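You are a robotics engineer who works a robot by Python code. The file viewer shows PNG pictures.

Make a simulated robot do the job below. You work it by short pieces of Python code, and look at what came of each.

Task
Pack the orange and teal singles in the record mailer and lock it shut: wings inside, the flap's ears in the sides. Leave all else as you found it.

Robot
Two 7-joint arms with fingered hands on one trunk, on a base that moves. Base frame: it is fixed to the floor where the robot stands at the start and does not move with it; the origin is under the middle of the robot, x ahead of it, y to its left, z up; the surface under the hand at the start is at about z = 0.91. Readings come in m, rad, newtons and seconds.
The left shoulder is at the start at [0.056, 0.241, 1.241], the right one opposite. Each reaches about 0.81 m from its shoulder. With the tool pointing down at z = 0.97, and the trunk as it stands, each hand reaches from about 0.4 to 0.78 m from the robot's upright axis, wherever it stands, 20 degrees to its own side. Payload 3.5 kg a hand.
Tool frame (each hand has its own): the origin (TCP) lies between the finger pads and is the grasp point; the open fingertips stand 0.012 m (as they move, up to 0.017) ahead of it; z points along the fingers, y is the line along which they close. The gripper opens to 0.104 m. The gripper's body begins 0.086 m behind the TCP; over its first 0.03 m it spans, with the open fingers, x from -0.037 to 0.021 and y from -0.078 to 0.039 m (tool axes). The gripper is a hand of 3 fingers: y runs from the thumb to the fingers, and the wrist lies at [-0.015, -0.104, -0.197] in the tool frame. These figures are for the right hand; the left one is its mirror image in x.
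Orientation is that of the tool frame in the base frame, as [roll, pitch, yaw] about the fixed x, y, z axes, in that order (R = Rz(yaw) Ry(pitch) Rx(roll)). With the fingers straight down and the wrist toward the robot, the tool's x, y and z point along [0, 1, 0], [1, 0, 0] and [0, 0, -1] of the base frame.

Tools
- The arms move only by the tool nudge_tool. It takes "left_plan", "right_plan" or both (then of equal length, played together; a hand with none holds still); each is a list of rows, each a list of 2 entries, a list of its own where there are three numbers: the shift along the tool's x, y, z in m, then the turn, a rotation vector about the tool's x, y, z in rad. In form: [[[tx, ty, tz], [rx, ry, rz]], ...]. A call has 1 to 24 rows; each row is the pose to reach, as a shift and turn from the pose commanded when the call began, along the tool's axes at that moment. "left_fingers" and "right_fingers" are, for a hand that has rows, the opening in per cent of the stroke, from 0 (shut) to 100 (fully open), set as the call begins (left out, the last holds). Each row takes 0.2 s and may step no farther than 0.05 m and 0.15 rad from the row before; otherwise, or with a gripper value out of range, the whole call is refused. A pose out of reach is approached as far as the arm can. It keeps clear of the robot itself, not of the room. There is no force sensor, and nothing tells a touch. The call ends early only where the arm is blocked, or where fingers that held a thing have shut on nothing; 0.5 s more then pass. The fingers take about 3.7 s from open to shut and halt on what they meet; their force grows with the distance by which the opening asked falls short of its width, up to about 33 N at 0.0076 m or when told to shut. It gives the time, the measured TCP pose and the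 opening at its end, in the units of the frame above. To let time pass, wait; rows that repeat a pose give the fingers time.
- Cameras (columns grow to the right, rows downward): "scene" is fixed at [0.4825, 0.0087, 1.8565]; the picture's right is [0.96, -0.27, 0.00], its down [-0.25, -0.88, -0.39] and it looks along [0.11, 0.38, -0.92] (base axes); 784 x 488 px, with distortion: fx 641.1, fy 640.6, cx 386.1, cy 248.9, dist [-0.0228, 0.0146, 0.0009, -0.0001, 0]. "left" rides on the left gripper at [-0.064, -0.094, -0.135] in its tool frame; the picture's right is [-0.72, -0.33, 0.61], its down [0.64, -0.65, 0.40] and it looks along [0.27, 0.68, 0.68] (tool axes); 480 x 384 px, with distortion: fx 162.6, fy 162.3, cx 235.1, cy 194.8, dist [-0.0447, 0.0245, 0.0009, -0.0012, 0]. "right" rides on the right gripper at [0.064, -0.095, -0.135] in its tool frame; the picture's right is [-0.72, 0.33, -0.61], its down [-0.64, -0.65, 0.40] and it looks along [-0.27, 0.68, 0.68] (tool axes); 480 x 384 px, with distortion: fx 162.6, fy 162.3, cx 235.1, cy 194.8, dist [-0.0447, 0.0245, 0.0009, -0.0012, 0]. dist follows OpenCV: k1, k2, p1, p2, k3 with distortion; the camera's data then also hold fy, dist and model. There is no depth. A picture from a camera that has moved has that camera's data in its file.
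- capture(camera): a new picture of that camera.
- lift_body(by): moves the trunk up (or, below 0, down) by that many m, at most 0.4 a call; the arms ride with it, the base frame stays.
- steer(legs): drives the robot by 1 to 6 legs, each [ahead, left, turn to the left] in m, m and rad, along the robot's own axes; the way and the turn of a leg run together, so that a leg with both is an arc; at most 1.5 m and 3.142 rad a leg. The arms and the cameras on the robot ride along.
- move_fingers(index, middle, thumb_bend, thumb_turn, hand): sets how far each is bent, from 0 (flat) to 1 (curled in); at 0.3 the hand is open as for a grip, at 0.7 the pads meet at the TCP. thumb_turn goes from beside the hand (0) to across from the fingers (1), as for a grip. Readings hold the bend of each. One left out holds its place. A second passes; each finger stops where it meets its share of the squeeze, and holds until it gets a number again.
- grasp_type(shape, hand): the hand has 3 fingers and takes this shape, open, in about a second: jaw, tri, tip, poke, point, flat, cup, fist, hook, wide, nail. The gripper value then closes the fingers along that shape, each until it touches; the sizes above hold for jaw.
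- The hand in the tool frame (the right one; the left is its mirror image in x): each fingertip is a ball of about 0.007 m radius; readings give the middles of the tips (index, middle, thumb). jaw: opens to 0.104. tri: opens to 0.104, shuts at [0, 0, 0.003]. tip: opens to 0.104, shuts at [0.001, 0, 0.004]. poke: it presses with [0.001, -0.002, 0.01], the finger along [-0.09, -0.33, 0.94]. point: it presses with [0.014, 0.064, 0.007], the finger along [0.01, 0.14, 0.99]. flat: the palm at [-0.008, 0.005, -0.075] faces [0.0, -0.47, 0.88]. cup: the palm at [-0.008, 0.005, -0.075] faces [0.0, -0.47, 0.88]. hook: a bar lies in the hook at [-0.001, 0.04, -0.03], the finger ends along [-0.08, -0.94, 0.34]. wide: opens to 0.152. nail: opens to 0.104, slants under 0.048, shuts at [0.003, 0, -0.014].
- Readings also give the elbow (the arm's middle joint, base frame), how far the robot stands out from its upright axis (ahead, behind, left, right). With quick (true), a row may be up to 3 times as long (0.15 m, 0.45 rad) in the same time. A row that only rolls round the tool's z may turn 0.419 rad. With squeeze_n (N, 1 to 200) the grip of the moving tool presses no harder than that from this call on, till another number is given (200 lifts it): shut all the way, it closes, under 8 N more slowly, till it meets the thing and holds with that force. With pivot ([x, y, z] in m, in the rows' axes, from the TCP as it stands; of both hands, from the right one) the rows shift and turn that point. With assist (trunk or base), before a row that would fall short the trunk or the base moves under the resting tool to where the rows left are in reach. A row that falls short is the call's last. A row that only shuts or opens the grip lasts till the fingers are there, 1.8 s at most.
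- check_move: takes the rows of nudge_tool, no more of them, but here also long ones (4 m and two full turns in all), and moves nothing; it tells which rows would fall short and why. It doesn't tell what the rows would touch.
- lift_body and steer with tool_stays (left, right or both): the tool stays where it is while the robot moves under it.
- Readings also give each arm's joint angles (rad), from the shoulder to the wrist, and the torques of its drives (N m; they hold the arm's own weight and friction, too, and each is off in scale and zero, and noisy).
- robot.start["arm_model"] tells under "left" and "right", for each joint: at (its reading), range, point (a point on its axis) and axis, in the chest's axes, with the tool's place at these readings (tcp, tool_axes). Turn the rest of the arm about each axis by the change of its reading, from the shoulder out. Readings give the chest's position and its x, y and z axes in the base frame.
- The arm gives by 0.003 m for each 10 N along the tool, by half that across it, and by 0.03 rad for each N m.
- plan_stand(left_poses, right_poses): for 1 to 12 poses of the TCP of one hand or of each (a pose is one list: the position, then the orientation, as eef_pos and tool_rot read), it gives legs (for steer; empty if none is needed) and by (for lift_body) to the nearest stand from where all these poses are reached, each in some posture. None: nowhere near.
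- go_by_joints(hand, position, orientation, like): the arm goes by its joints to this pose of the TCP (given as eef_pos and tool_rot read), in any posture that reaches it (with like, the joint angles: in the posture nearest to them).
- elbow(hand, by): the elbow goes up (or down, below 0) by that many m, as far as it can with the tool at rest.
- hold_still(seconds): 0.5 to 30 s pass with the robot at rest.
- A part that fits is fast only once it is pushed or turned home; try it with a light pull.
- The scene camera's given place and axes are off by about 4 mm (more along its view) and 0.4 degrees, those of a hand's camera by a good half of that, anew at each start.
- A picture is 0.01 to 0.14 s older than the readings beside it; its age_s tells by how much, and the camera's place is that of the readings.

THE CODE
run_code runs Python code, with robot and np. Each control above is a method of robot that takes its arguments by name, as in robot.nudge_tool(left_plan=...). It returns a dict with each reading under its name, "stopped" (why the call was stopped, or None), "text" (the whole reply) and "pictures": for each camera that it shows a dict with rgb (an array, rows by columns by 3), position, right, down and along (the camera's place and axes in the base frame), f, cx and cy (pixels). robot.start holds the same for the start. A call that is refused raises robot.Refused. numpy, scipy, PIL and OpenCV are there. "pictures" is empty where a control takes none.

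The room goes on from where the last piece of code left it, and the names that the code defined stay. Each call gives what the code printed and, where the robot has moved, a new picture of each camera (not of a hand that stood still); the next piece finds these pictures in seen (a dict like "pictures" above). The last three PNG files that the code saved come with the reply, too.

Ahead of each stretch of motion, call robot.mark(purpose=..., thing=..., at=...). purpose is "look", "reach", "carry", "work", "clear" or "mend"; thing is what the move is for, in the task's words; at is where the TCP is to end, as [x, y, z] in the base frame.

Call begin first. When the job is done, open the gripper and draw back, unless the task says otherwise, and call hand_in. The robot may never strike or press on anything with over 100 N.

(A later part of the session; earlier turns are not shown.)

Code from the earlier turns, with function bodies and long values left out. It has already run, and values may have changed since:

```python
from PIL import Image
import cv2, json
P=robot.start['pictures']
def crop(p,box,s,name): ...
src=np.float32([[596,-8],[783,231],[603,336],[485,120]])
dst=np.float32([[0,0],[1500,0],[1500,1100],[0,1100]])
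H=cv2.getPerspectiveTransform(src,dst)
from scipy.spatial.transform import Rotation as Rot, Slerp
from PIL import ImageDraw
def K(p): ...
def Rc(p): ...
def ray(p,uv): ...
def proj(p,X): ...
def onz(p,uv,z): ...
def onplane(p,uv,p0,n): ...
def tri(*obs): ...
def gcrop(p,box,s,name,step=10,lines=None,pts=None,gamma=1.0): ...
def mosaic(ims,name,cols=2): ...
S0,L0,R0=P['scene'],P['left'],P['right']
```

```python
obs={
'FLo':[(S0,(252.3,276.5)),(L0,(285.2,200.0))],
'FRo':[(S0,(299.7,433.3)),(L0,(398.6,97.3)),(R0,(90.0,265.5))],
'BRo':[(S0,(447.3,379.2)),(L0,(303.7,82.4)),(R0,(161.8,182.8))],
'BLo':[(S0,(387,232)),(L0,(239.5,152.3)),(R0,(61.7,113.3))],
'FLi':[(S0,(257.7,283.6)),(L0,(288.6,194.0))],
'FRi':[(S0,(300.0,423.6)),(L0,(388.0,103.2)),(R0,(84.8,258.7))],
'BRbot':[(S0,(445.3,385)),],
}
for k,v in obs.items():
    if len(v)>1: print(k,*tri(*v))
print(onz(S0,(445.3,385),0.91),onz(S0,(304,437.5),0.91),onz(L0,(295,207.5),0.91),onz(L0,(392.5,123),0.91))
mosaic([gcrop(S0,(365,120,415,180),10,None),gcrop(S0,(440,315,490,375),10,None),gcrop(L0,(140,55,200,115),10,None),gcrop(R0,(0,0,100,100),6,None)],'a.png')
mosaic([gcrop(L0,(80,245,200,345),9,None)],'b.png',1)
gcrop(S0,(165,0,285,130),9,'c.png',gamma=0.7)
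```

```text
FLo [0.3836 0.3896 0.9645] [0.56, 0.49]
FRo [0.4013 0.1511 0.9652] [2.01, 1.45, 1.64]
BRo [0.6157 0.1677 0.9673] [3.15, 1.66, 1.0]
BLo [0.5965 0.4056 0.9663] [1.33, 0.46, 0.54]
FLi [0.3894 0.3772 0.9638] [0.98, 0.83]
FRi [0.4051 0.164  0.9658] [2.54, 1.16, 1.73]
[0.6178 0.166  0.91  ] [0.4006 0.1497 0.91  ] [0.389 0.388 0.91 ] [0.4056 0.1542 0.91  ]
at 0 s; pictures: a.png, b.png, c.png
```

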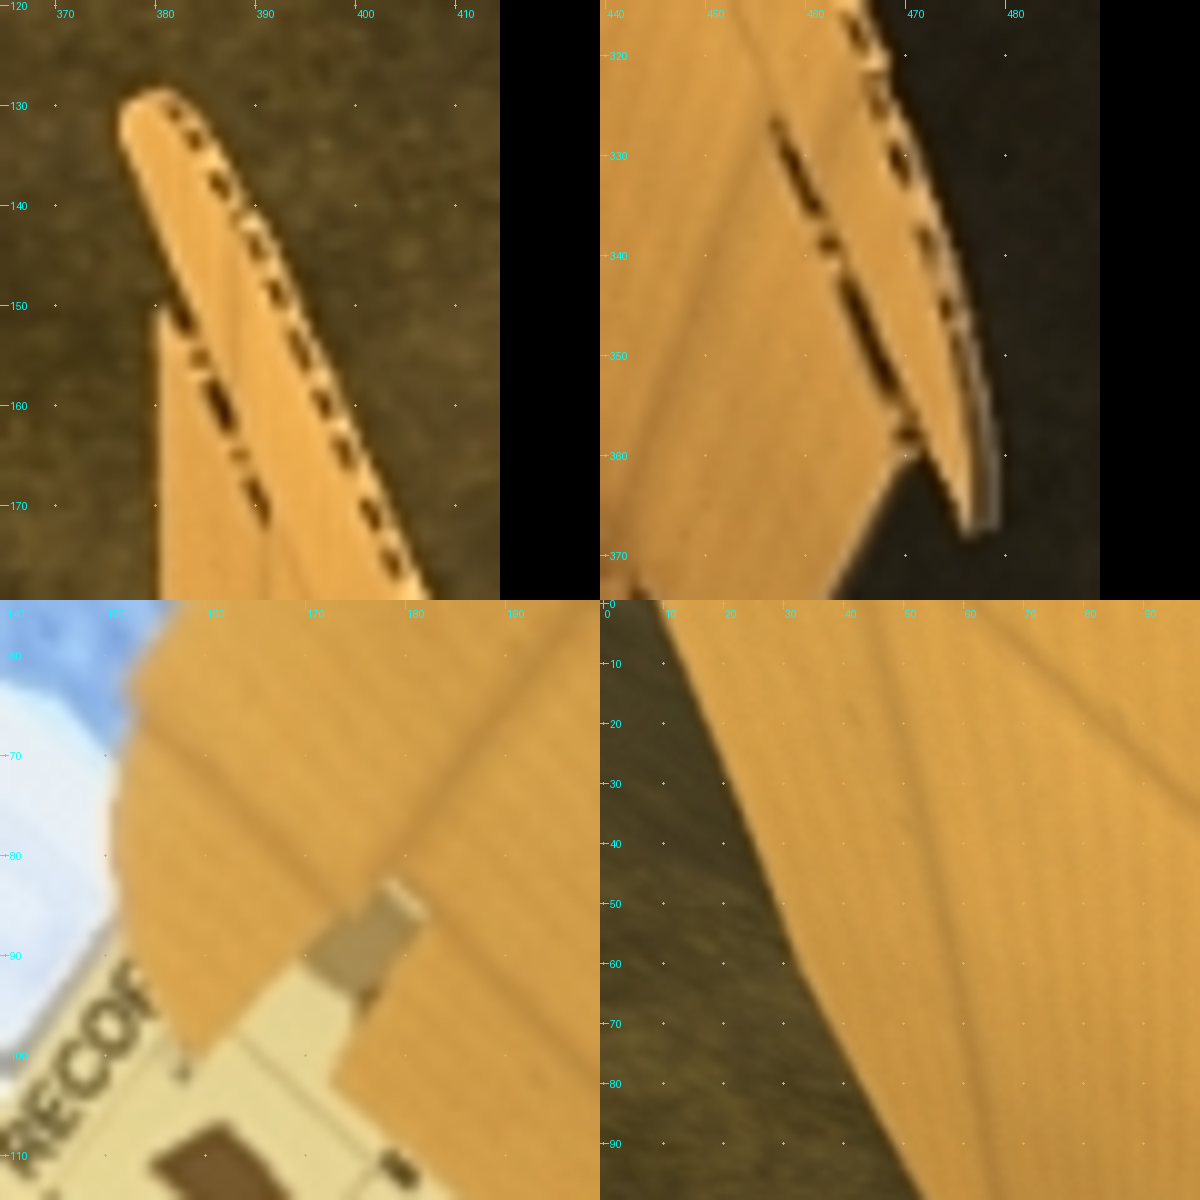

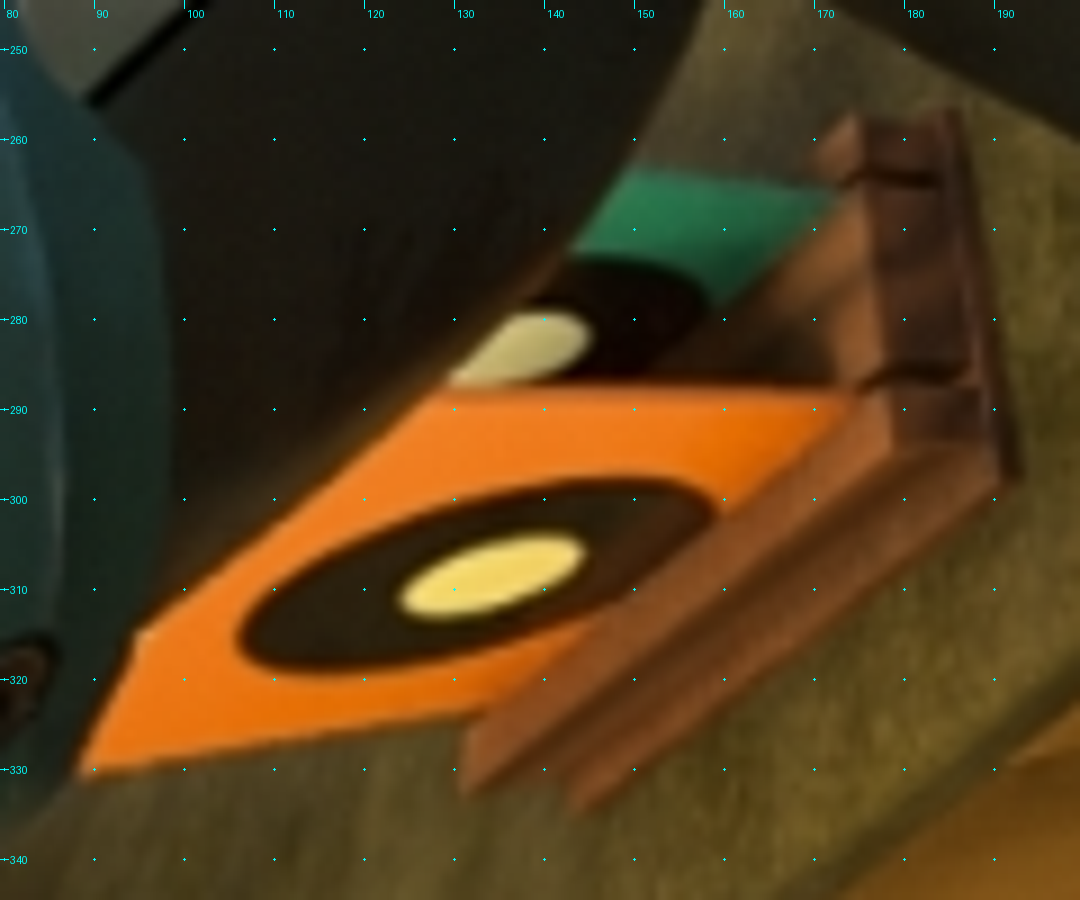

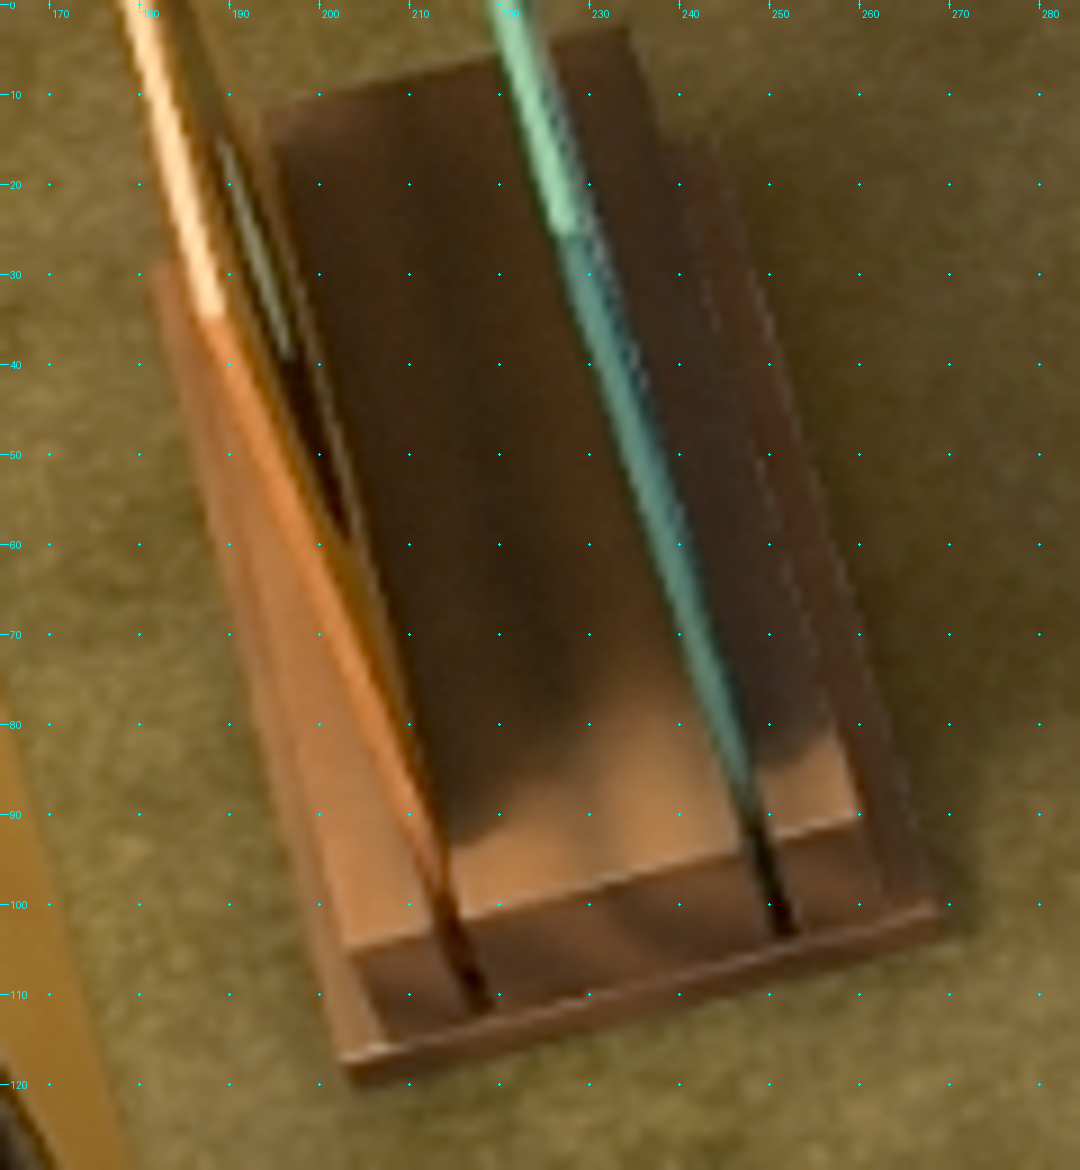

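```python
obs2={
'R ear tip':[(S0,(476.3,368.3)),(R0,(219,138.7))],
'R wing top':[(S0,(469.7,360.5)),(R0,(207,139))],
'R notch':[(S0,(456.7,326.3)),(R0,(193.3,119.5))],
'R flapcorner':[(S0,(467,323)),(R0,(213.3,102.2))],
'R wing knee':[(S0,(458.5,381.7)),(R0,(183.5,171))],
'L ear tip':[(S0,(376.2,132.5)),(L0,(158.8,100.7))],
'L wing top':[(S0,(380.3,150.5)),(L0,(172.5,102.3))],
'L notch':[(S0,(391,172)),(L0,(178.5,82))],
'rack base FR top':[(S0,(202.3,117.2)),(L0,(190.5,298.5))],
'rack base BR top':[(S0,(268.5,100.3)),(L0,(184.5,256.5))],
'rack blk FR top':[(S0,(202.8,105)),(L0,(178.5,294.7))],
'rack blk BR top':[(S0,(260,90.7)),(L0,(174.5,257.3))],
'rack base FL':[(S0,(180.8,29)),(L0,(142.5,334))],
'orange top R':[(S0,(188,35)),(L0,(128,287.7))],
'orange bot R':[(S0,(213.3,99.5)),(L0,(175,288.5))],
'teal bot R':[(S0,(248,90)),(L0,(172.5,265.5))],
}
yaw=np.arctan2(0.1677-0.1511+0.4056-0.3896,0.6157-0.4013+0.5965-0.3836); print(yaw)
Rb=Rot.from_euler('z',yaw).as_matrix(); Ob=np.array([(0.6157+0.5965)/2,(0.1677+0.4056)/2,0.91])
for k,v in {**obs,**obs2}.items():
    if len(v)>1:
        X,e=tri(*v); print(k,X,e,'box',Rb.T@(X-Ob))
for uv in [(188,35),(179.5,0),(227.3,25.5),(220.5,0)]: print(onz(S0,uv,1.1))
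for uv in [(220,265),(273,450),(150,20)]: print('edge',onz(S0,uv,0.91))
for uv in [(485,120),(603,336),(710,292)]: print('card',onz(S0,uv,0.91))
```

```text
0.07614549314141483
FLo [0.3836 0.3896 0.9645] [0.56, 0.49] box [-0.214   0.1196  0.0545]
FRo [0.4013 0.1511 0.9652] [2.01, 1.45, 1.64] box [-0.2145 -0.1196  0.0552]
BRo [0.6157 0.1677 0.9673] [3.15, 1.66, 1.0] box [ 0.0005 -0.1193  0.0573]
BLo [0.5965 0.4056 0.9663] [1.33, 0.46, 0.54] box [-0.0005  0.1193  0.0563]
FLi [0.3894 0.3772 0.9638] [0.98, 0.83] box [-0.2092  0.1068  0.0538]
FRi [0.4051 0.164  0.9658] [2.54, 1.16, 1.73] box [-0.2098 -0.107   0.0558]
R ear tip [0.6163 0.1308 1.1821] [1.97, 1.27] box [-0.0017 -0.1562  0.2721]
R wing top [0.6157 0.145  1.1643] [2.73, 1.78] box [-0.0012 -0.142   0.2543]
R notch [0.6113 0.1813 1.1777] [1.75, 1.31] box [-0.0029 -0.1054  0.2677]
R flapcorner [0.6139 0.1707 1.2231] [2.18, 1.7] box [-0.001  -0.1162  0.3131]
R wing knee [0.6142 0.1432 1.0573] [1.8, 1.04] box [-0.0028 -0.1437  0.1473]
L ear tip [0.5919 0.4413 1.1871] [1.38, 0.91] box [-0.0024  0.1553  0.2771]
L wing top [0.593  0.4264 1.1675] [1.08, 0.7] box [-0.0025  0.1403  0.2575]
L notch [0.5957 0.3887 1.179 ] [2.68, 1.73] box [-0.0026  0.1025  0.269 ]
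rack base FR top [0.3521 0.7204 0.9271] [0.36, 0.3] box [-0.2203  0.4518  0.0171]
rack base BR top [0.4701 0.7253 0.9247] [0.25, 0.17] box [-0.1023  0.4478  0.0147]
rack blk FR top [0.3613 0.7191 0.9615] [0.76, 0.63] box [-0.2112  0.4498  0.0515]
rack blk BR top [0.4602 0.7217 0.9616] [0.89, 0.6] box [-0.1124  0.4449  0.0516]
rack base FL [0.3464 0.92   0.9337] [0.04, 0.03] box [-0.2108  0.6512  0.0237]
orange top R [0.3831 0.758  1.0692] [7.97, 7.31] box [-0.1865  0.487   0.1592]
orange bot R [0.3796 0.7258 0.9631] [1.72, 1.35] box [-0.1924  0.4551  0.0531]
teal bot R [0.4403 0.7283 0.9638] [1.59, 1.1] box [-0.1318  0.453   0.0538]
[0.3797 0.741  1.1   ]
[0.3775 0.814  1.1   ]
[0.44   0.7428 1.1   ]
[0.4388 0.7962 1.1   ]
edge [0.3315 0.4453 0.91  ]
edge [0.3544 0.1449 0.91  ]
edge [0.2894 0.9818 0.91  ]
card [0.8287 0.5905 0.91  ]
card [0.8717 0.1711 0.91  ]
card [1.0625 0.1906 0.91  ]
at 0 s; pictures: none, as the robot has not moved
```

```python
from scipy.optimize import least_squares
AM=robot.start['arm_model']
def fk(h,q):
    m=AM[h]; R=np.eye(3); t=np.zeros(3); pts=[]
    for i in range(7):
        p=np.array(m['point'][i]); a=np.array(m['axis'][i]); a=a/np.linalg.norm(a)
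        pts.append(R@p+t)
        Ri=Rot.from_rotvec(a*(q[i]-m['at'][i])).as_matrix()
        t=R@(p-Ri@p)+t; R=R@Ri
    return R@np.array(m['tcp'])+t, R@np.array(m['tool_axes']).T, np.array(pts)
def chest(r): return np.array(r['chest position']),np.array(r['chest axes']).T
def ik(h,p,R,ch,q0,w=0.01):
    cp,cR=ch; pl=cR.T@(p-cp); Rl=cR.T@R; rg=np.array(AM[h]['range'])
    q0=np.clip(q0,rg[:,0]+1e-3,rg[:,1]-1e-3)
    mid=rg.mean(1); hw=(rg[:,1]-rg[:,0])/2
    def f(q):
        a,b,_=fk(h,q)
        return np.r_[(a-pl)*5,Rot.from_matrix(b@Rl.T).as_rotvec(),w*(q-q0),0.01*((q-mid)/hw)**5]
    s=least_squares(f,q0,bounds=(rg[:,0],rg[:,1]))
    a,b,pts=fk(h,s.x)
    return s.x,np.linalg.norm(a-pl),np.linalg.norm(s.fun[3:6]),pts@cR.T+cp
def pose(r,h): return np.array(r[h+'_eef_pos']),Rot.from_euler('xyz',r[h+'_tool_rot']).as_matrix()
def yz(y,z):
    z=np.array(z,float);z/=np.linalg.norm(z);y=np.array(y,float);y-=z*(y@z);y/=np.linalg.norm(y)
    return np.stack([np.cross(y,z),y,z],1)
def B(p): return Ob+np.array(p,float)@Rb.T
def toB(p): return (np.array(p,float)-Ob)@Rb
d2r=np.pi/180
c0,cR0=chest(robot.start)
def Rpsi(psi): return yz([np.cos(psi*d2r),np.sin(psi*d2r),0],[np.sin(psi*d2r),-np.cos(psi*d2r),0])
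def Ry(a): return Rot.from_euler('y',a*d2r).as_matrix()
def Rx(a): return Rot.from_euler('x',a*d2r).as_matrix()
def Rz(a): return Rot.from_euler('z',a*d2r).as_matrix()
Rdown=yz([1,0,0],[0,0,-1])
for D in (0.61,0.68,0.74):
    base=B([-D,0,-0.91]); ch=(base+Rb@c0,Rb@cR0); print('D',D,base)
    q=np.array(robot.start['left_joint angles'])
    for n,p,R in [('over',[0.38,0.82,1.15],Rdown),('grasp',[0.38,0.82,1.09],Rdown),('grasp2',[0.44,0.82,1.09],Rdown),('lift',[0.38,0.82,1.17],Rdown),('mid',[0.39,0.55,1.15],Ry(-25)@Rdown),
        ('above',B([-0.19,0,0.17]),Rb@Ry(-55)@Rdown),('place',B([-0.16,0,0.065]),Rb@Ry(-65)@Rdown),
        ('wing0',B([0,0.13,0.2]),Rb@Rpsi(0)),('wing70',B([-0.025,0.113,0.2]),Rb@Rpsi(70)),('wing120',B([-0.03,0.1,0.2]),Rb@Rpsi(20)),('lid',B([-0.15,0.113,0.1]),Rb@Ry(20)@Rpsi(10)),('ear',B([-0.24,0.125,0.04]),Rb@Ry(10)@Rpsi(45))]:
        q,e1,e2,pts=ik('left',np.array(p),R,ch,q); print('  ',n,q.round(2),round(e1,4),round(e2,3),'elbow',toB(pts[3]).round(2),'wrist',toB(pts[5]).round(2))
# base outline from left cam
for uv in [(443,270),(450,305),(479,335),(460,243),(479,236)]: print(onz(L0,uv,0.25))
for uv in [(70,335),(100,355),(106,380),(0,358)]: print(onz(R0,uv,0.25))
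```

```text
D 0.61 [-0.0021  0.2402  0.    ]
   over [-0.39  1.49  0.93  1.63  1.57 -1.37 -0.08] 0.0 0.0 elbow [-0.54  0.54  0.32] wrist [-0.29  0.57  0.44]
   grasp [-0.42  1.4   0.83  1.69  1.51 -1.24 -0.09] 0.0 0.0 elbow [-0.55  0.54  0.29] wrist [-0.29  0.57  0.38]
   grasp2 [-0.56  1.68  0.72  1.49  1.71 -0.99 -0.1 ] 0.0 0.0 elbow [-0.51  0.54  0.36] wrist [-0.23  0.57  0.38]
   lift [-0.37  1.52  0.94  1.61  1.59 -1.4  -0.07] 0.0 0.0 elbow [-0.54  0.54  0.33] wrist [-0.29  0.57  0.46]
   mid [-0.43  1.63  0.8   2.51  0.99 -1.06  1.07] 0.0177 0.09 elbow [-0.52  0.54  0.35] wrist [-0.34  0.32  0.39]
   above [-1.15  2.57  0.95  2.51 -0.07 -1.49  2.1 ] 0.0706 0.395 elbow [-0.3   0.38  0.4 ] wrist [-0.35  0.14  0.27]
   place [-1.15  2.57  0.64  2.42 -0.38 -1.38  2.27] 0.1098 0.554 elbow [-0.3   0.39  0.39] wrist [-0.33  0.18  0.21]
   wing0 [-1.15  2.57  0.46  1.44  1.54  0.9   1.96] 0.0046 0.022 elbow [-0.3   0.39  0.39] wrist [-0.11  0.33  0.19]
   wing70 [-1.15  2.57  0.65  2.12  2.86  1.51  0.74] 0.0432 0.336 elbow [-0.3   0.39  0.39] wrist [-0.25  0.2   0.19]
   wing120 [-1.15  2.5   0.59  1.89  2.28  0.93  1.13] 0.0001 0.0 elbow [-0.31  0.41  0.39] wrist [-0.2   0.25  0.18]
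   lid [-1.15  2.49  0.28  2.1   2.06  0.97  1.39] 0.0001 0.001 elbow [-0.31  0.42  0.38] wrist [-0.28  0.29  0.13]
   ear [-1.15  2.57  0.16  2.51  2.58  1.45  0.92] 0.0594 0.33 elbow [-0.3   0.4   0.38] wrist [-0.4   0.26  0.16]
D 0.68 [-0.0719  0.2349  0.    ]
   over [-0.67  1.75  0.97  1.38  1.74 -1.14 -0.13] 0.0001 0.0 elbow [-0.56  0.53  0.38] wrist [-0.29  0.57  0.44]
   grasp [-0.68  1.72  0.81  1.43  1.75 -0.97 -0.13] 0.0 0.0 elbow [-0.56  0.53  0.36] wrist [-0.29  0.57  0.38]
   grasp2 [-0.84  1.98  0.77  1.16  2.02 -0.84 -0.25] 0.0 0.0 elbow [-0.5   0.51  0.4 ] wrist [-0.23  0.57  0.38]
   lift [-0.49  1.81  0.79  1.34  1.81 -1.14 -0.14] 0.0 0.0 elbow [-0.56  0.53  0.39] wrist [-0.29  0.57  0.46]
   mid [-0.67  1.81  0.89  2.4   0.75 -0.98  1.29] 0.0001 0.001 elbow [-0.55  0.53  0.39] wrist [-0.37  0.31  0.37]
   above [-1.15  2.57  0.96  2.39 -0.07 -1.41  2.1 ] 0.0671 0.346 elbow [-0.37  0.38  0.4 ] wrist [-0.38  0.14  0.26]
   place [-1.15  2.57  0.69  2.25 -0.35 -1.24  2.3 ] 0.1126 0.525 elbow [-0.37  0.39  0.39] wrist [-0.36  0.18  0.21]
   wing0 [-1.15  2.57  0.57  1.33  1.45  0.69  2.09] 0.0338 0.144 elbow [-0.37  0.39  0.39] wrist [-0.15  0.32  0.23]
   wing70 [-1.15  2.57  0.69  1.9   2.86  1.25  0.77] 0.054 0.371 elbow [-0.37  0.39  0.39] wrist [-0.26  0.21  0.2 ]
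   wing120 [-1.15  2.57  0.63  1.64  2.24  0.73  1.3 ] 0.0144 0.054 elbow [-0.37  0.39  0.39] wrist [-0.2   0.26  0.21]
   lid [-1.15  2.57  0.34  1.87  2.01  0.83  1.61] 0.0046 0.02 elbow [-0.37  0.4   0.39] wrist [-0.29  0.29  0.14]
   ear [-1.15  2.57  0.29  2.38  2.71  1.35  0.91] 0.052 0.274 elbow [-0.37  0.4   0.39] wrist [-0.42  0.25  0.15]
D 0.74 [-0.1318  0.2304  0.    ]
   over [-0.89  1.98  1.05  1.07  1.9  -1.07 -0.24] 0.0001 0.001 elbow [-0.56  0.51  0.4 ] wrist [-0.29  0.57  0.44]
   grasp [-0.88  1.97  0.83  1.14  2.   -0.87 -0.27] 0.0 0.0 elbow [-0.56  0.51  0.39] wrist [-0.29  0.57  0.38]
   grasp2 [-1.09  2.24  0.85  0.71  2.32 -0.89 -0.48] 0.0001 0.001 elbow [-0.49  0.46  0.39] wrist [-0.23  0.57  0.38]
   lift [-0.69  2.06  0.74  1.03  2.1  -1.02 -0.3 ] 0.0 0.0 elbow [-0.56  0.5   0.43] wrist [-0.29  0.57  0.46]
   mid [-0.82  1.97  0.97  2.17  0.75 -0.87  1.29] 0.0001 0.001 elbow [-0.56  0.51  0.4 ] wrist [-0.37  0.31  0.37]
   above [-1.15  2.57  0.96  2.22 -0.08 -1.25  2.11] 0.0704 0.334 elbow [-0.43  0.38  0.4 ] wrist [-0.4   0.14  0.26]
   place [-1.15  2.57  0.72  2.11 -0.33 -1.11  2.32] 0.1216 0.513 elbow [-0.43  0.39  0.39] wrist [-0.38  0.18  0.21]
   wing0 [-1.15  2.57  0.65  1.26  1.39  0.53  2.16] 0.0664 0.244 elbow [-0.43  0.39  0.39] wrist [-0.19  0.32  0.25]
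   wing70 [-1.15  2.57  0.72  1.72  2.86  1.02  0.79] 0.0722 0.404 elbow [-0.43  0.39  0.39] wrist [-0.28  0.23  0.22]
   wing120 [-1.15  2.57  0.71  1.5   2.22  0.52  1.34] 0.0435 0.127 elbow [-0.43  0.39  0.39] wrist [-0.23  0.26  0.24]
   lid [-1.15  2.57  0.43  1.7   1.93  0.63  1.75] 0.0197 0.074 elbow [-0.43  0.39  0.39] wrist [-0.29  0.29  0.16]
   ear [-1.15  2.57  0.37  2.22  2.77  1.2   0.92] 0.0509 0.251 elbow [-0.43  0.4   0.39] wrist [-0.43  0.24  0.15]
[0.1909 0.1559 0.25  ]
[0.1126 0.2323 0.25  ]
[0.0483 0.2469 0.25  ]
[0.2379 0.0485 0.25  ]
[ 0.2369 -0.0017  0.25  ]
[0.235  0.0643 0.25  ]
[ 0.2131 -0.0842  0.25  ]
[ 0.1628 -0.1645  0.25  ]
[0.1571 0.1854 0.25  ]
at 0 s; pictures: none, as the robot has not moved
```

```python
def ikp(h,p,R,ch,q0):
    cp,cR=ch; pl=cR.T@(p-cp); Rl=cR.T@R; rg=np.array(AM[h]['range'])
    q0=np.clip(q0,rg[:,0]+1e-3,rg[:,1]-1e-3)
    mid=rg.mean(1); hw=(rg[:,1]-rg[:,0])/2
    def f(q):
        a,b,_=fk(h,q)
        return np.r_[(a-pl)*5,Rot.from_matrix(b@Rl.T).as_rotvec(),0.003*(q-q0),0.02*(q[1]-0.6),0.03*((q-mid)/hw)**5]
    s=least_squares(f,q0,bounds=(rg[:,0],rg[:,1]))
    a,b,pts=fk(h,s.x)
    return s.x,np.linalg.norm(a-pl),np.linalg.norm(s.fun[3:6]),pts@cR.T+cp
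for D in (0.64,0.70):
    base=B([-D,0,-0.91]); ch=(base+Rb@c0,Rb@cR0); print('D',D,base)
    q=np.array(robot.start['left_joint angles'])
    for n,p,R in [('over',[0.38,0.82,1.15],Rdown),('grasp',[0.38,0.82,1.09],Rdown),('grasp2',[0.44,0.82,1.09],Rdown),('lift',[0.38,0.82,1.17],Rdown),('mid',[0.39,0.55,1.15],Ry(-25)@Rdown),
        ('above',B([-0.19,0,0.17]),Rb@Ry(-55)@Rdown),('place',B([-0.16,0,0.065]),Rb@Ry(-65)@Rdown),
        ('wing0',B([0,0.13,0.2]),Rb@Rpsi(0)),('wing70',B([-0.025,0.113,0.2]),Rb@Rpsi(70)),('wing120',B([-0.03,0.1,0.2]),Rb@Rpsi(20)),('lid',B([-0.15,0.113,0.1]),Rb@Ry(20)@Rpsi(10)),('ear',B([-0.24,0.125,0.04]),Rb@Ry(10)@Rpsi(45))]:
        q,e1,e2,pts=ikp('left',np.array(p),R,ch,q); print('  ',n,q.round(2),round(e1,4),round(e2,3),'elbow',toB(pts[3]).round(2),'wrist',toB(pts[5]).round(2))
```

```text
D 0.64 [-0.032  0.238  0.   ]
   over [-0.32  1.61  0.74  1.53  1.65 -1.24 -0.09] 0.0001 0.0 elbow [-0.55  0.54  0.35] wrist [-0.29  0.57  0.44]
   grasp [ 0.43  1.15  0.28  1.59  1.22 -1.53 -0.16] 0.0 0.0 elbow [-0.52  0.52  0.23] wrist [-0.29  0.57  0.38]
   grasp2 [ 0.84  1.05 -0.05  1.37  1.1  -1.53 -0.22] 0.0 0.0 elbow [-0.46  0.5   0.24] wrist [-0.23  0.57  0.38]
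   lift [ 0.84  1.32 -0.07  1.5   1.36 -1.59 -0.11] 0.0 0.0 elbow [-0.51  0.53  0.29] wrist [-0.29  0.57  0.46]
   mid [ 0.59  1.   -0.06  2.51  0.79 -1.54  0.74] 0.004 0.019 elbow [-0.48  0.49  0.2 ] wrist [-0.37  0.31  0.38]
   above [ 0.49  0.13 -1.15  2.21 -1.01 -1.44  0.95] 0.0001 0.0 elbow [-0.46  0.25  0.06] wrist [-0.41  0.02  0.2 ]
   place [ 0.47  0.23 -1.28  1.78 -1.34 -1.29  1.53] 0.0 0.0 elbow [-0.47  0.28  0.05] wrist [-0.38  0.02  0.05]
   wing0 [ 0.81  0.39 -0.28  1.22  1.81 -0.84  0.37] 0.0 0.0 elbow [-0.38  0.35  0.13] wrist [-0.1   0.33  0.18]
   wing70 [ 0.52  0.08 -0.62  1.83 -0.93 -1.12  2.53] 0.0001 0.001 elbow [-0.44  0.25  0.06] wrist [-0.25  0.08  0.19]
   wing120 [ 0.66  0.6  -0.61  1.76  0.6  -0.3   1.78] 0.0 0.0 elbow [-0.43  0.4   0.12] wrist [-0.2   0.25  0.18]
   lid [ 0.2   0.63 -0.32  2.    1.14 -0.57  1.32] 0.0 0.0 elbow [-0.53  0.41  0.08] wrist [-0.28  0.29  0.13]
   ear [-0.46  0.14 -0.27  2.25 -0.55 -0.32  2.12] 0.0001 0.0 elbow [-0.72  0.27  0.06] wrist [-0.45  0.19  0.06]
D 0.7 [-0.0919  0.2334  0.    ]
   over [-0.63  1.85  0.83  1.29  1.85 -1.06 -0.17] 0.0001 0.001 elbow [-0.56  0.52  0.4 ] wrist [-0.29  0.57  0.44]
   grasp [-0.65  1.83  0.68  1.35  1.88 -0.89 -0.18] 0.0001 0.001 elbow [-0.56  0.53  0.38] wrist [-0.29  0.57  0.38]
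   grasp2 [-0.88  2.07  0.71  1.04  2.17 -0.82 -0.34] 0.0003 0.001 elbow [-0.5   0.49  0.4 ] wrist [-0.23  0.57  0.38]
   lift [-0.62  1.87  0.86  1.25  1.86 -1.12 -0.18] 0.0001 0.001 elbow [-0.56  0.52  0.4 ] wrist [-0.29  0.57  0.46]
   mid [-0.64  1.89  0.82  2.32  0.74 -0.91  1.33] 0.0001 0.001 elbow [-0.55  0.52  0.4 ] wrist [-0.37  0.31  0.37]
   above [-1.15  2.57  0.96  2.33 -0.07 -1.36  2.1 ] 0.0675 0.34 elbow [-0.39  0.38  0.4 ] wrist [-0.39  0.14  0.26]
   place [-1.15  2.57  0.7   2.2  -0.34 -1.2   2.31] 0.1148 0.52 elbow [-0.39  0.39  0.39] wrist [-0.36  0.18  0.21]
   wing0 [-1.15  2.57  0.6   1.3   1.43  0.63  2.11] 0.0439 0.178 elbow [-0.39  0.39  0.39] wrist [-0.16  0.32  0.24]
   wing70 [-1.15  2.57  0.7   1.84  2.86  1.17  0.77] 0.059 0.382 elbow [-0.39  0.39  0.39] wrist [-0.27  0.21  0.21]
   wing120 [-1.15  2.57  0.66  1.59  2.23  0.66  1.32] 0.0229 0.079 elbow [-0.39  0.39  0.39] wrist [-0.21  0.26  0.22]
   lid [-1.15  2.57  0.37  1.81  1.98  0.77  1.66] 0.0086 0.036 elbow [-0.39  0.4   0.39] wrist [-0.29  0.29  0.15]
   ear [-1.15  2.57  0.32  2.33  2.73  1.3   0.92] 0.051 0.264 elbow [-0.39  0.4   0.39] wrist [-0.42  0.25  0.15]
at 0 s; pictures: none, as the robot has not moved
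```

```python
robot.mark(purpose='reach',thing='orange single',at=[0.378,0.82,1.09])
r=robot.steer(legs=[[-0.0325,0.24,0.076]],tool_stays='right')
print(r['text'])
```

```text
clock: 5.6
left_eef_pos: [0.2316, 0.7006, 1.0961]
left_tool_rot: [3.141, 0.0, 1.651]
left_width: 0.1034
left_shape: jaw
left_bend: [0.3, 0.3, 0.3, 0.97]
left_fingertips: [[-0.0067, 0.0585, 0.0033], [0.0113, 0.059, 0.0033], [0.0002, -0.0595, 0.0021]]
left_joint angles: [-0.37, 0.995, 1.096, 2.409, 1.346, -1.693, 0.307]
left_joint torques: [1.33, 8.43, 4.76, 0.17, -0.2, 0.51, 0.01]
left_elbow: [-0.0762, 0.7493, 1.1049]
right_eef_pos: [0.4692, 0.0655, 1.2127]
right_tool_rot: [3.138, -0.001, 1.576]
right_width: 0.1035
right_shape: jaw
right_bend: [0.3, 0.3, 0.3, 0.97]
right_fingertips: [[0.0057, 0.0583, 0.0026], [-0.0104, 0.0592, 0.0037], [-0.0007, -0.0581, 0.0019]]
right_joint angles: [1.592, 0.733, -0.86, 1.948, 1.103, -1.934, 1.0]
right_joint torques: [11.73, 0.73, 4.81, 0.38, -0.47, 0.42, 0.11]
right_elbow: [0.2852, -0.1611, 1.2426]
trunk travel left (down, up): [-0.337, 0.417]
robot x, y, heading: [-0.0438, 0.2415, 0.081]
stands out: [0.571, 0.24, 0.574, 0.502]
chest position: [-0.0069, 0.2436, 1.2421]
chest axes: [[0.9919, 0.079, -0.0997], [-0.0794, 0.9968, 0.0002], [0.0994, 0.0078, 0.995]]
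at 6 s; pictures: scene, right, left
```

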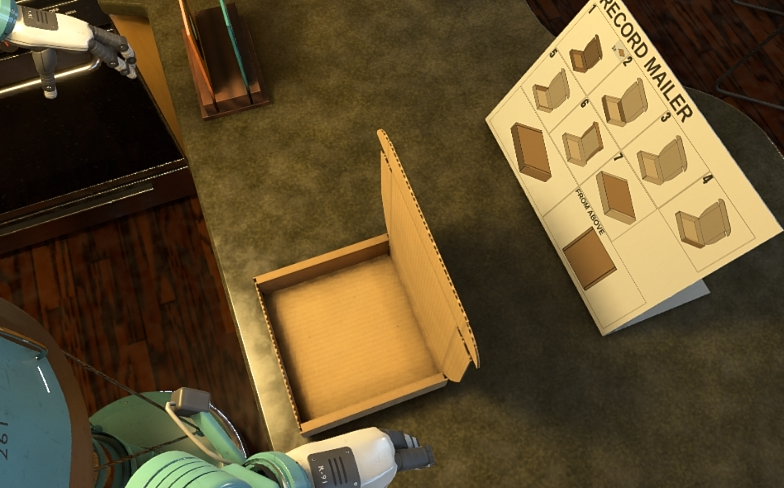

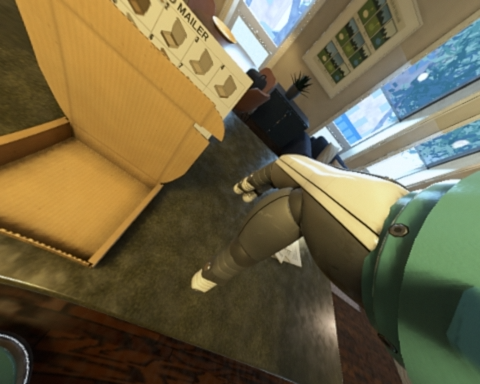

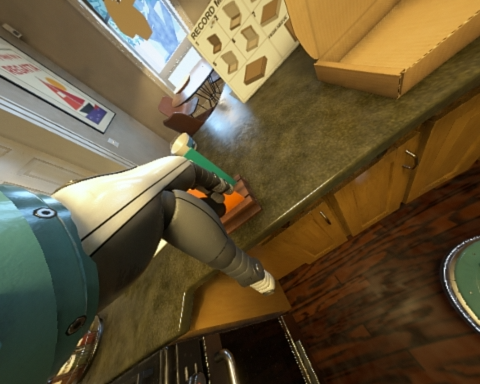

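```python
S1,L1,R1=seen['scene'],seen['left'],seen['right']; last=r
hist=[(robot.start,dict(P)),(r,dict(seen))]
gcrop(L1,(160,120,280,250),9,'a.png')
gcrop(L1,(290,0,480,110),7,'b.png')
mosaic([gcrop(S1,(0,0,160,110),7,None),gcrop(S0,(0,130,240,270),5,None)],'c.png',1)
```

```text
at 6 s; pictures: a.png, b.png, c.png
```

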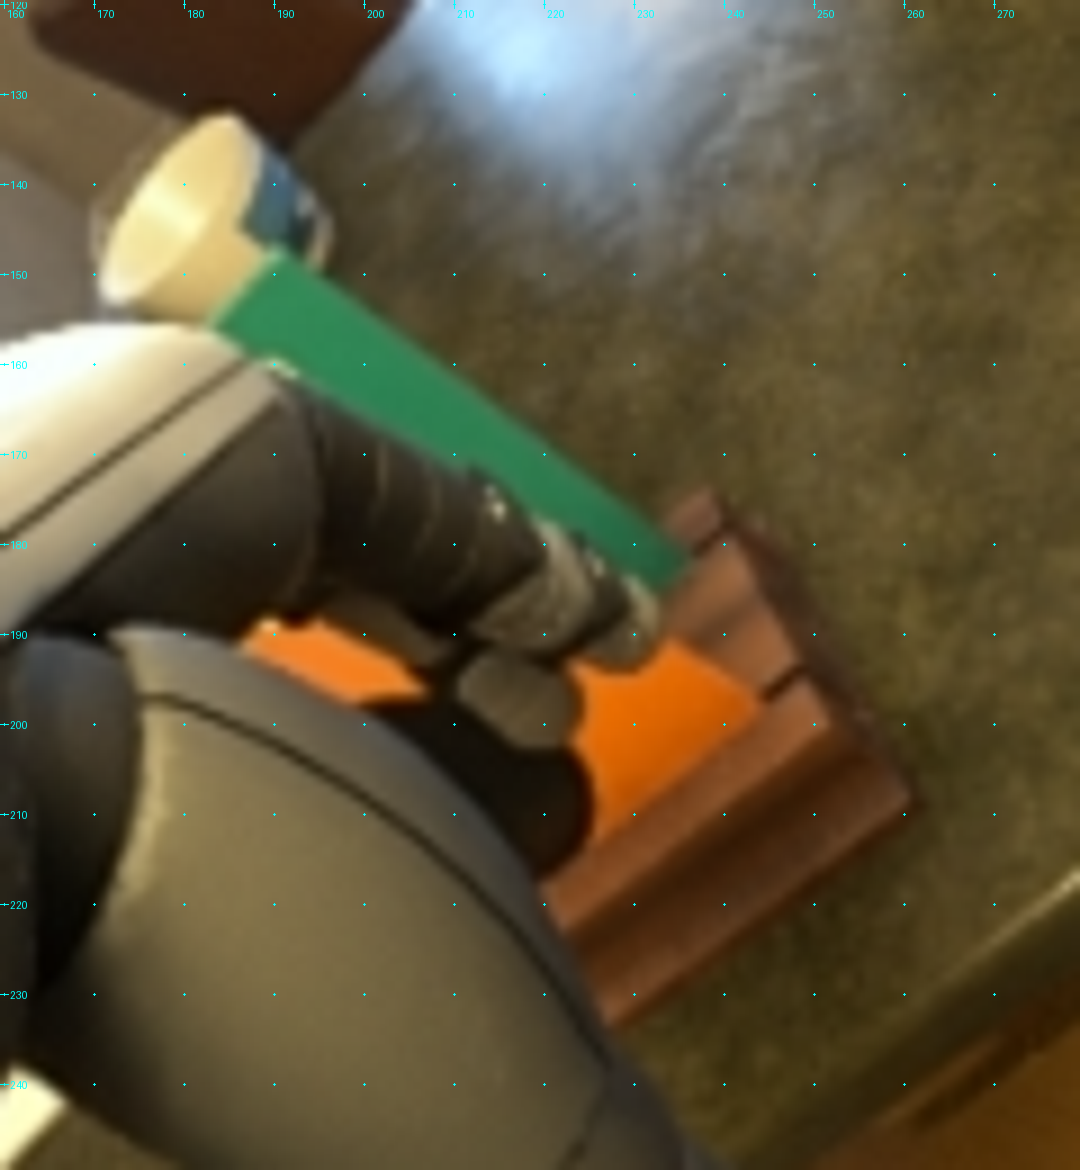

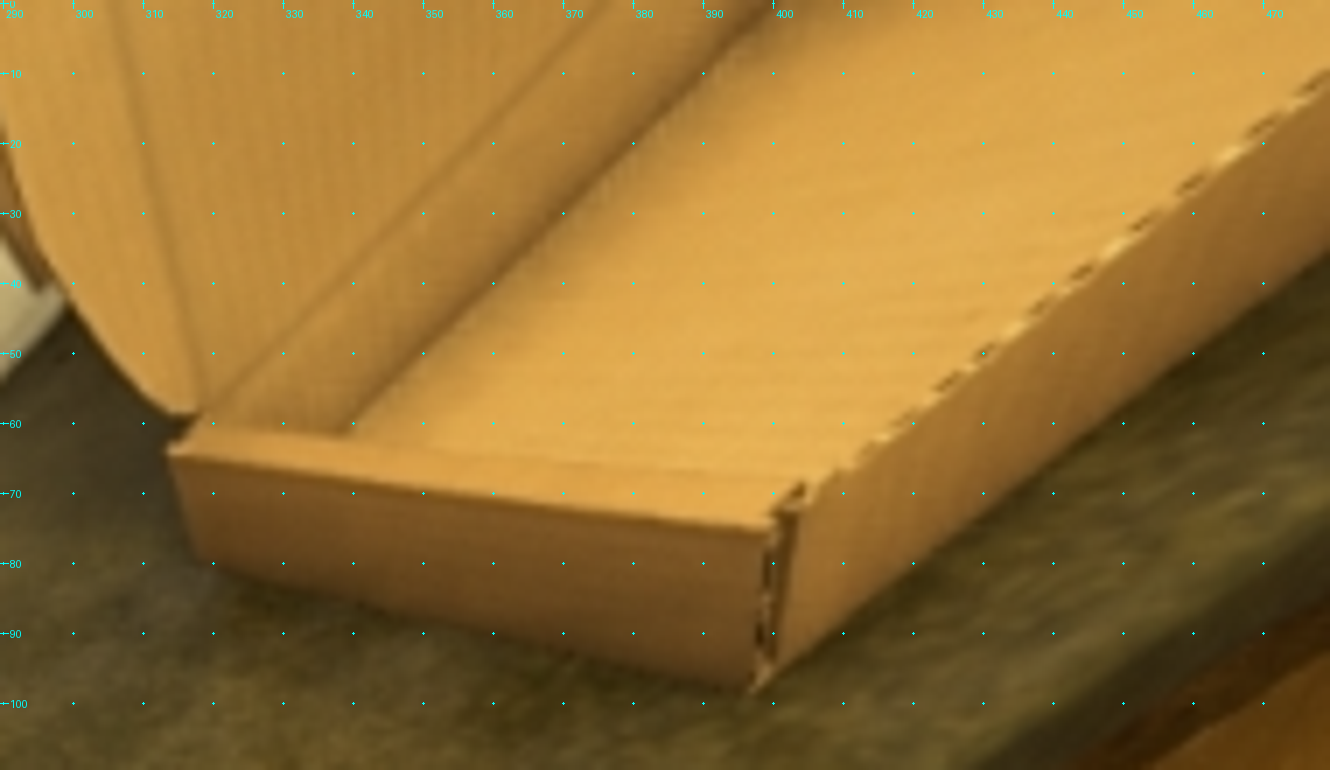

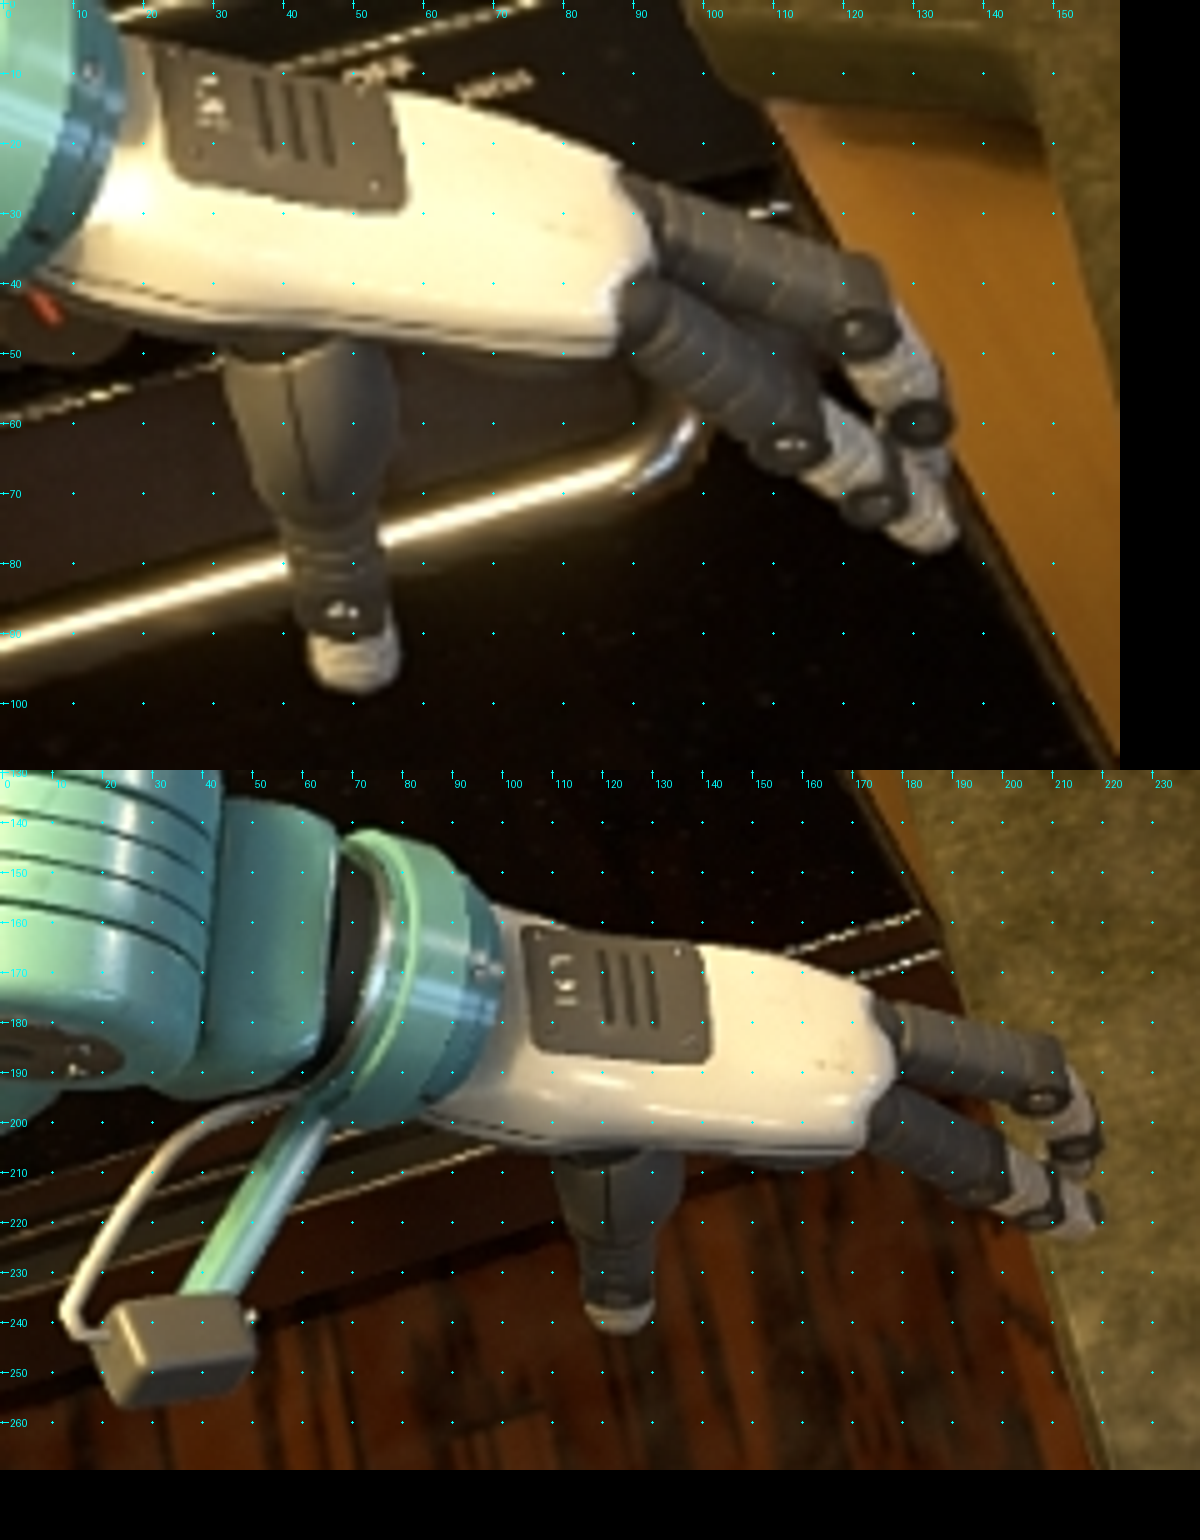

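```python
print('teal top',tri((S0,(227.3,25.5)),(L1,(190,147))))
print('teal bot',tri((S0,(248,90)),(L1,(236.5,181.5)),(L0,(172.5,265.5))))
print('or bot',tri((S0,(213.3,99.5)),(L1,(244.5,197.5)),(L0,(175,288.5))))
n=[np.cos(.03),np.sin(.03),0]
for uv in [(88.5,330.5),(134,323.3),(95,315),(134.3,308.7),(175,288.7)]: print(uv,onplane(L0,uv,[0.378,0.735,1],n))
print('FLo',tri((S0,(252.3,276.5)),(L0,(285.2,200.0)),(L1,(399,75.3))))
print('FLbot',onz(L1,(396.5,99),0.91), tri((L0,(293.5,208)),(L1,(396.5,99))))
print('BLo',tri((S0,(387,232)),(L0,(239.5,152.3)),(R0,(61.7,113.3)),(L1,(313,64))))

cmd={h:pose(last,h) for h in ('left','right')}
def interp(a,b,n):
    s=Slerp([0,1],Rot.from_matrix([a[1],b[1]]))
    return [(a[0]+(np.array(b[0])-a[0])*t,s(t).as_matrix()) for t in np.linspace(0,1,n+1)[1:]]
def nsteps(a,b,ds,dr):
    return max(1,int(np.ceil(np.linalg.norm(np.array(b[0])-a[0])/ds-1e-6)),int(np.ceil(Rot.from_matrix(a[1].T@b[1]).magnitude()/dr-1e-6)))
def path(h,wps,ds=0.04,dr=0.13):
    out=[];a=cmd[h]
    for w in wps:
        b=(np.array(w[0],float),w[1]); out+=interp(a,b,w[2] if len(w)>2 else nsteps(a,b,ds,dr)); a=b
    return out
def rows(h,ps):
    p0,R0_=cmd[h]
    return [[(R0_.T@(p-p0)).tolist(),Rot.from_matrix(R0_.T@R).as_rotvec().tolist()] for p,R in ps]
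def report(r,hs=('left','right')):
    print('t',r['clock'],'stopped',r['stopped'])
    for h in hs:
        p,R=pose(r,h)
        print(' ',h,'p',p,'box',toB(p),'err',(p-cmd[h][0]).round(4),Rot.from_matrix(R@cmd[h][1].T).as_rotvec().round(3),'w',r[h+'_width'],'bend',r[h+'_bend'])
        print('     q',r[h+'_joint angles'],'tq',r[h+'_joint torques'],'elb',r[h+'_elbow'],'\n     tips',r[h+'_fingertips'])
def go(left=None,right=None,lf=None,rf=None,check=False,quiet=False,**kw):
    global last
    a={}
    if left is not None: a['left_plan']=rows('left',left)
    if right is not None: a['right_plan']=rows('right',right)
    if check:
        c=robot.check_move(**a); print(c['text']); return c
    if lf is not None: a['left_fingers']=lf
    if rf is not None: a['right_fingers']=rf
    r=robot.nudge_tool(**a,**kw); last=r
    hs=[]
    for h,ps in (('left',left),('right',right)):
        if ps is not None: cmd[h]=ps[-1]; hs.append(h)
    if not quiet or r['stopped']: report(r,hs)
    if r['stopped']:
        print(r['text'])
        for h in hs: cmd[h]=pose(r,h)
    hist.append((r,r['pictures']))
    return r
Rg=Rz(1.7)@Rdown
pl=path('left',[([0.28,0.745,1.145],Rz(3.5)@Rdown,3),([0.35,0.803,1.15],Rg,3),([0.3778,0.822,1.135],Rg,2)])
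go(pl,check=True)
```

```text
teal top (array([0.4404, 0.739 , 1.1076]), [1.73, 1.3])
teal bot (array([0.4422, 0.737 , 0.9575]), [3.16, 1.4, 1.03])
or bot (array([0.3811, 0.7343, 0.9571]), [3.24, 1.52, 0.93])
(88.5, 330.5) [0.3726 0.9145 1.0606]
(134, 323.3) [0.3726 0.9155 0.9615]
(95, 315) [0.3749 0.8376 1.0813]
(134.3, 308.7) [0.3753 0.8244 1.0094]
(175, 288.7) [0.3782 0.7285 0.9642]
FLo (array([0.3847, 0.3907, 0.9625]), [1.32, 0.36, 1.67])
FLbot [0.3887 0.3883 0.91  ] (array([0.3874, 0.3906, 0.9133]), [0.5, 0.58])
BLo (array([0.5981, 0.4072, 0.9646]), [2.18, 0.24, 0.34, 1.23])
every row is in reach
left fingertips at the last pose, as now bent (base frame): [[0.436, 0.817, 1.132], [0.436, 0.834, 1.131], [0.319, 0.819, 1.133]]
at 6 s; pictures: scene
```

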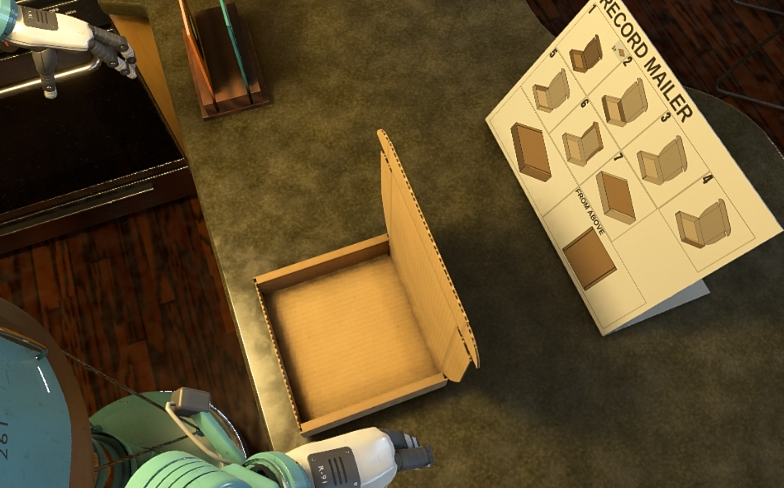

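```python
robot.mark(purpose='reach',thing='orange single',at=[0.378,0.824,1.088])
pl=path('left',[([0.28,0.745,1.145],Rz(3.5)@Rdown,3),([0.35,0.803,1.15],Rg,3),([0.3775,0.824,1.13],Rg,3)])
r=go(pl,lf=36)
```

```text
t 7.8 stopped None
  left p [0.3778 0.8255 1.1298] box [-0.1866  0.5547  0.2198] err [ 0.0003  0.0015 -0.0002] [0.004 0.004 0.004] w 0.0364 bend [0.56, 0.56, 0.57, 1.0]
     q [-0.37, 1.618, 0.707, 1.548, 1.63, -1.166, -0.04] tq [6.43, 10.21, 7.07, 0.03, -0.02, 0.52, 0.09] elb [0.0062, 0.788, 1.2631] 
     tips [[-0.0061, 0.0257, 0.005], [0.0111, 0.025, 0.004], [-0.0004, -0.0257, 0.0033]]
at 8 s; pictures: scene, left
```

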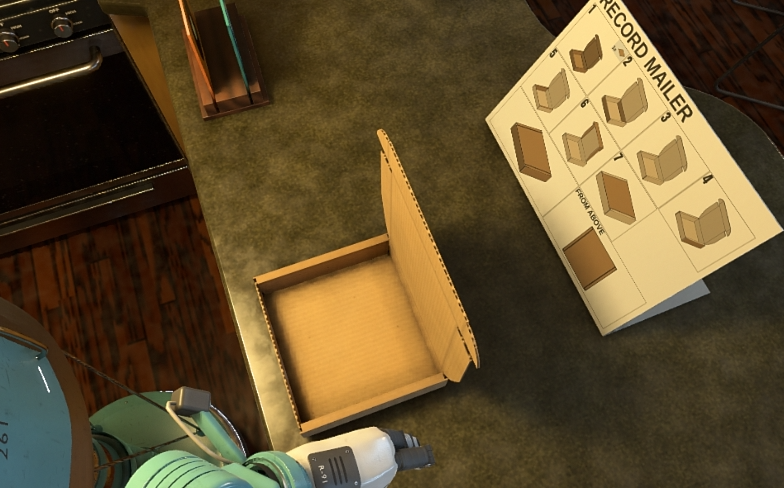

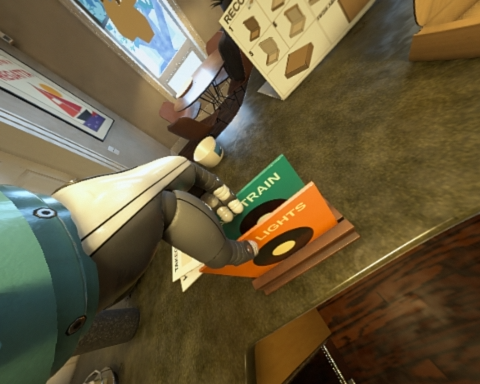

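```python
L2=seen['left']
gcrop(L2,(180,140,370,300),7,'a.png')
```

```text
at 8 s; pictures: a.png
```

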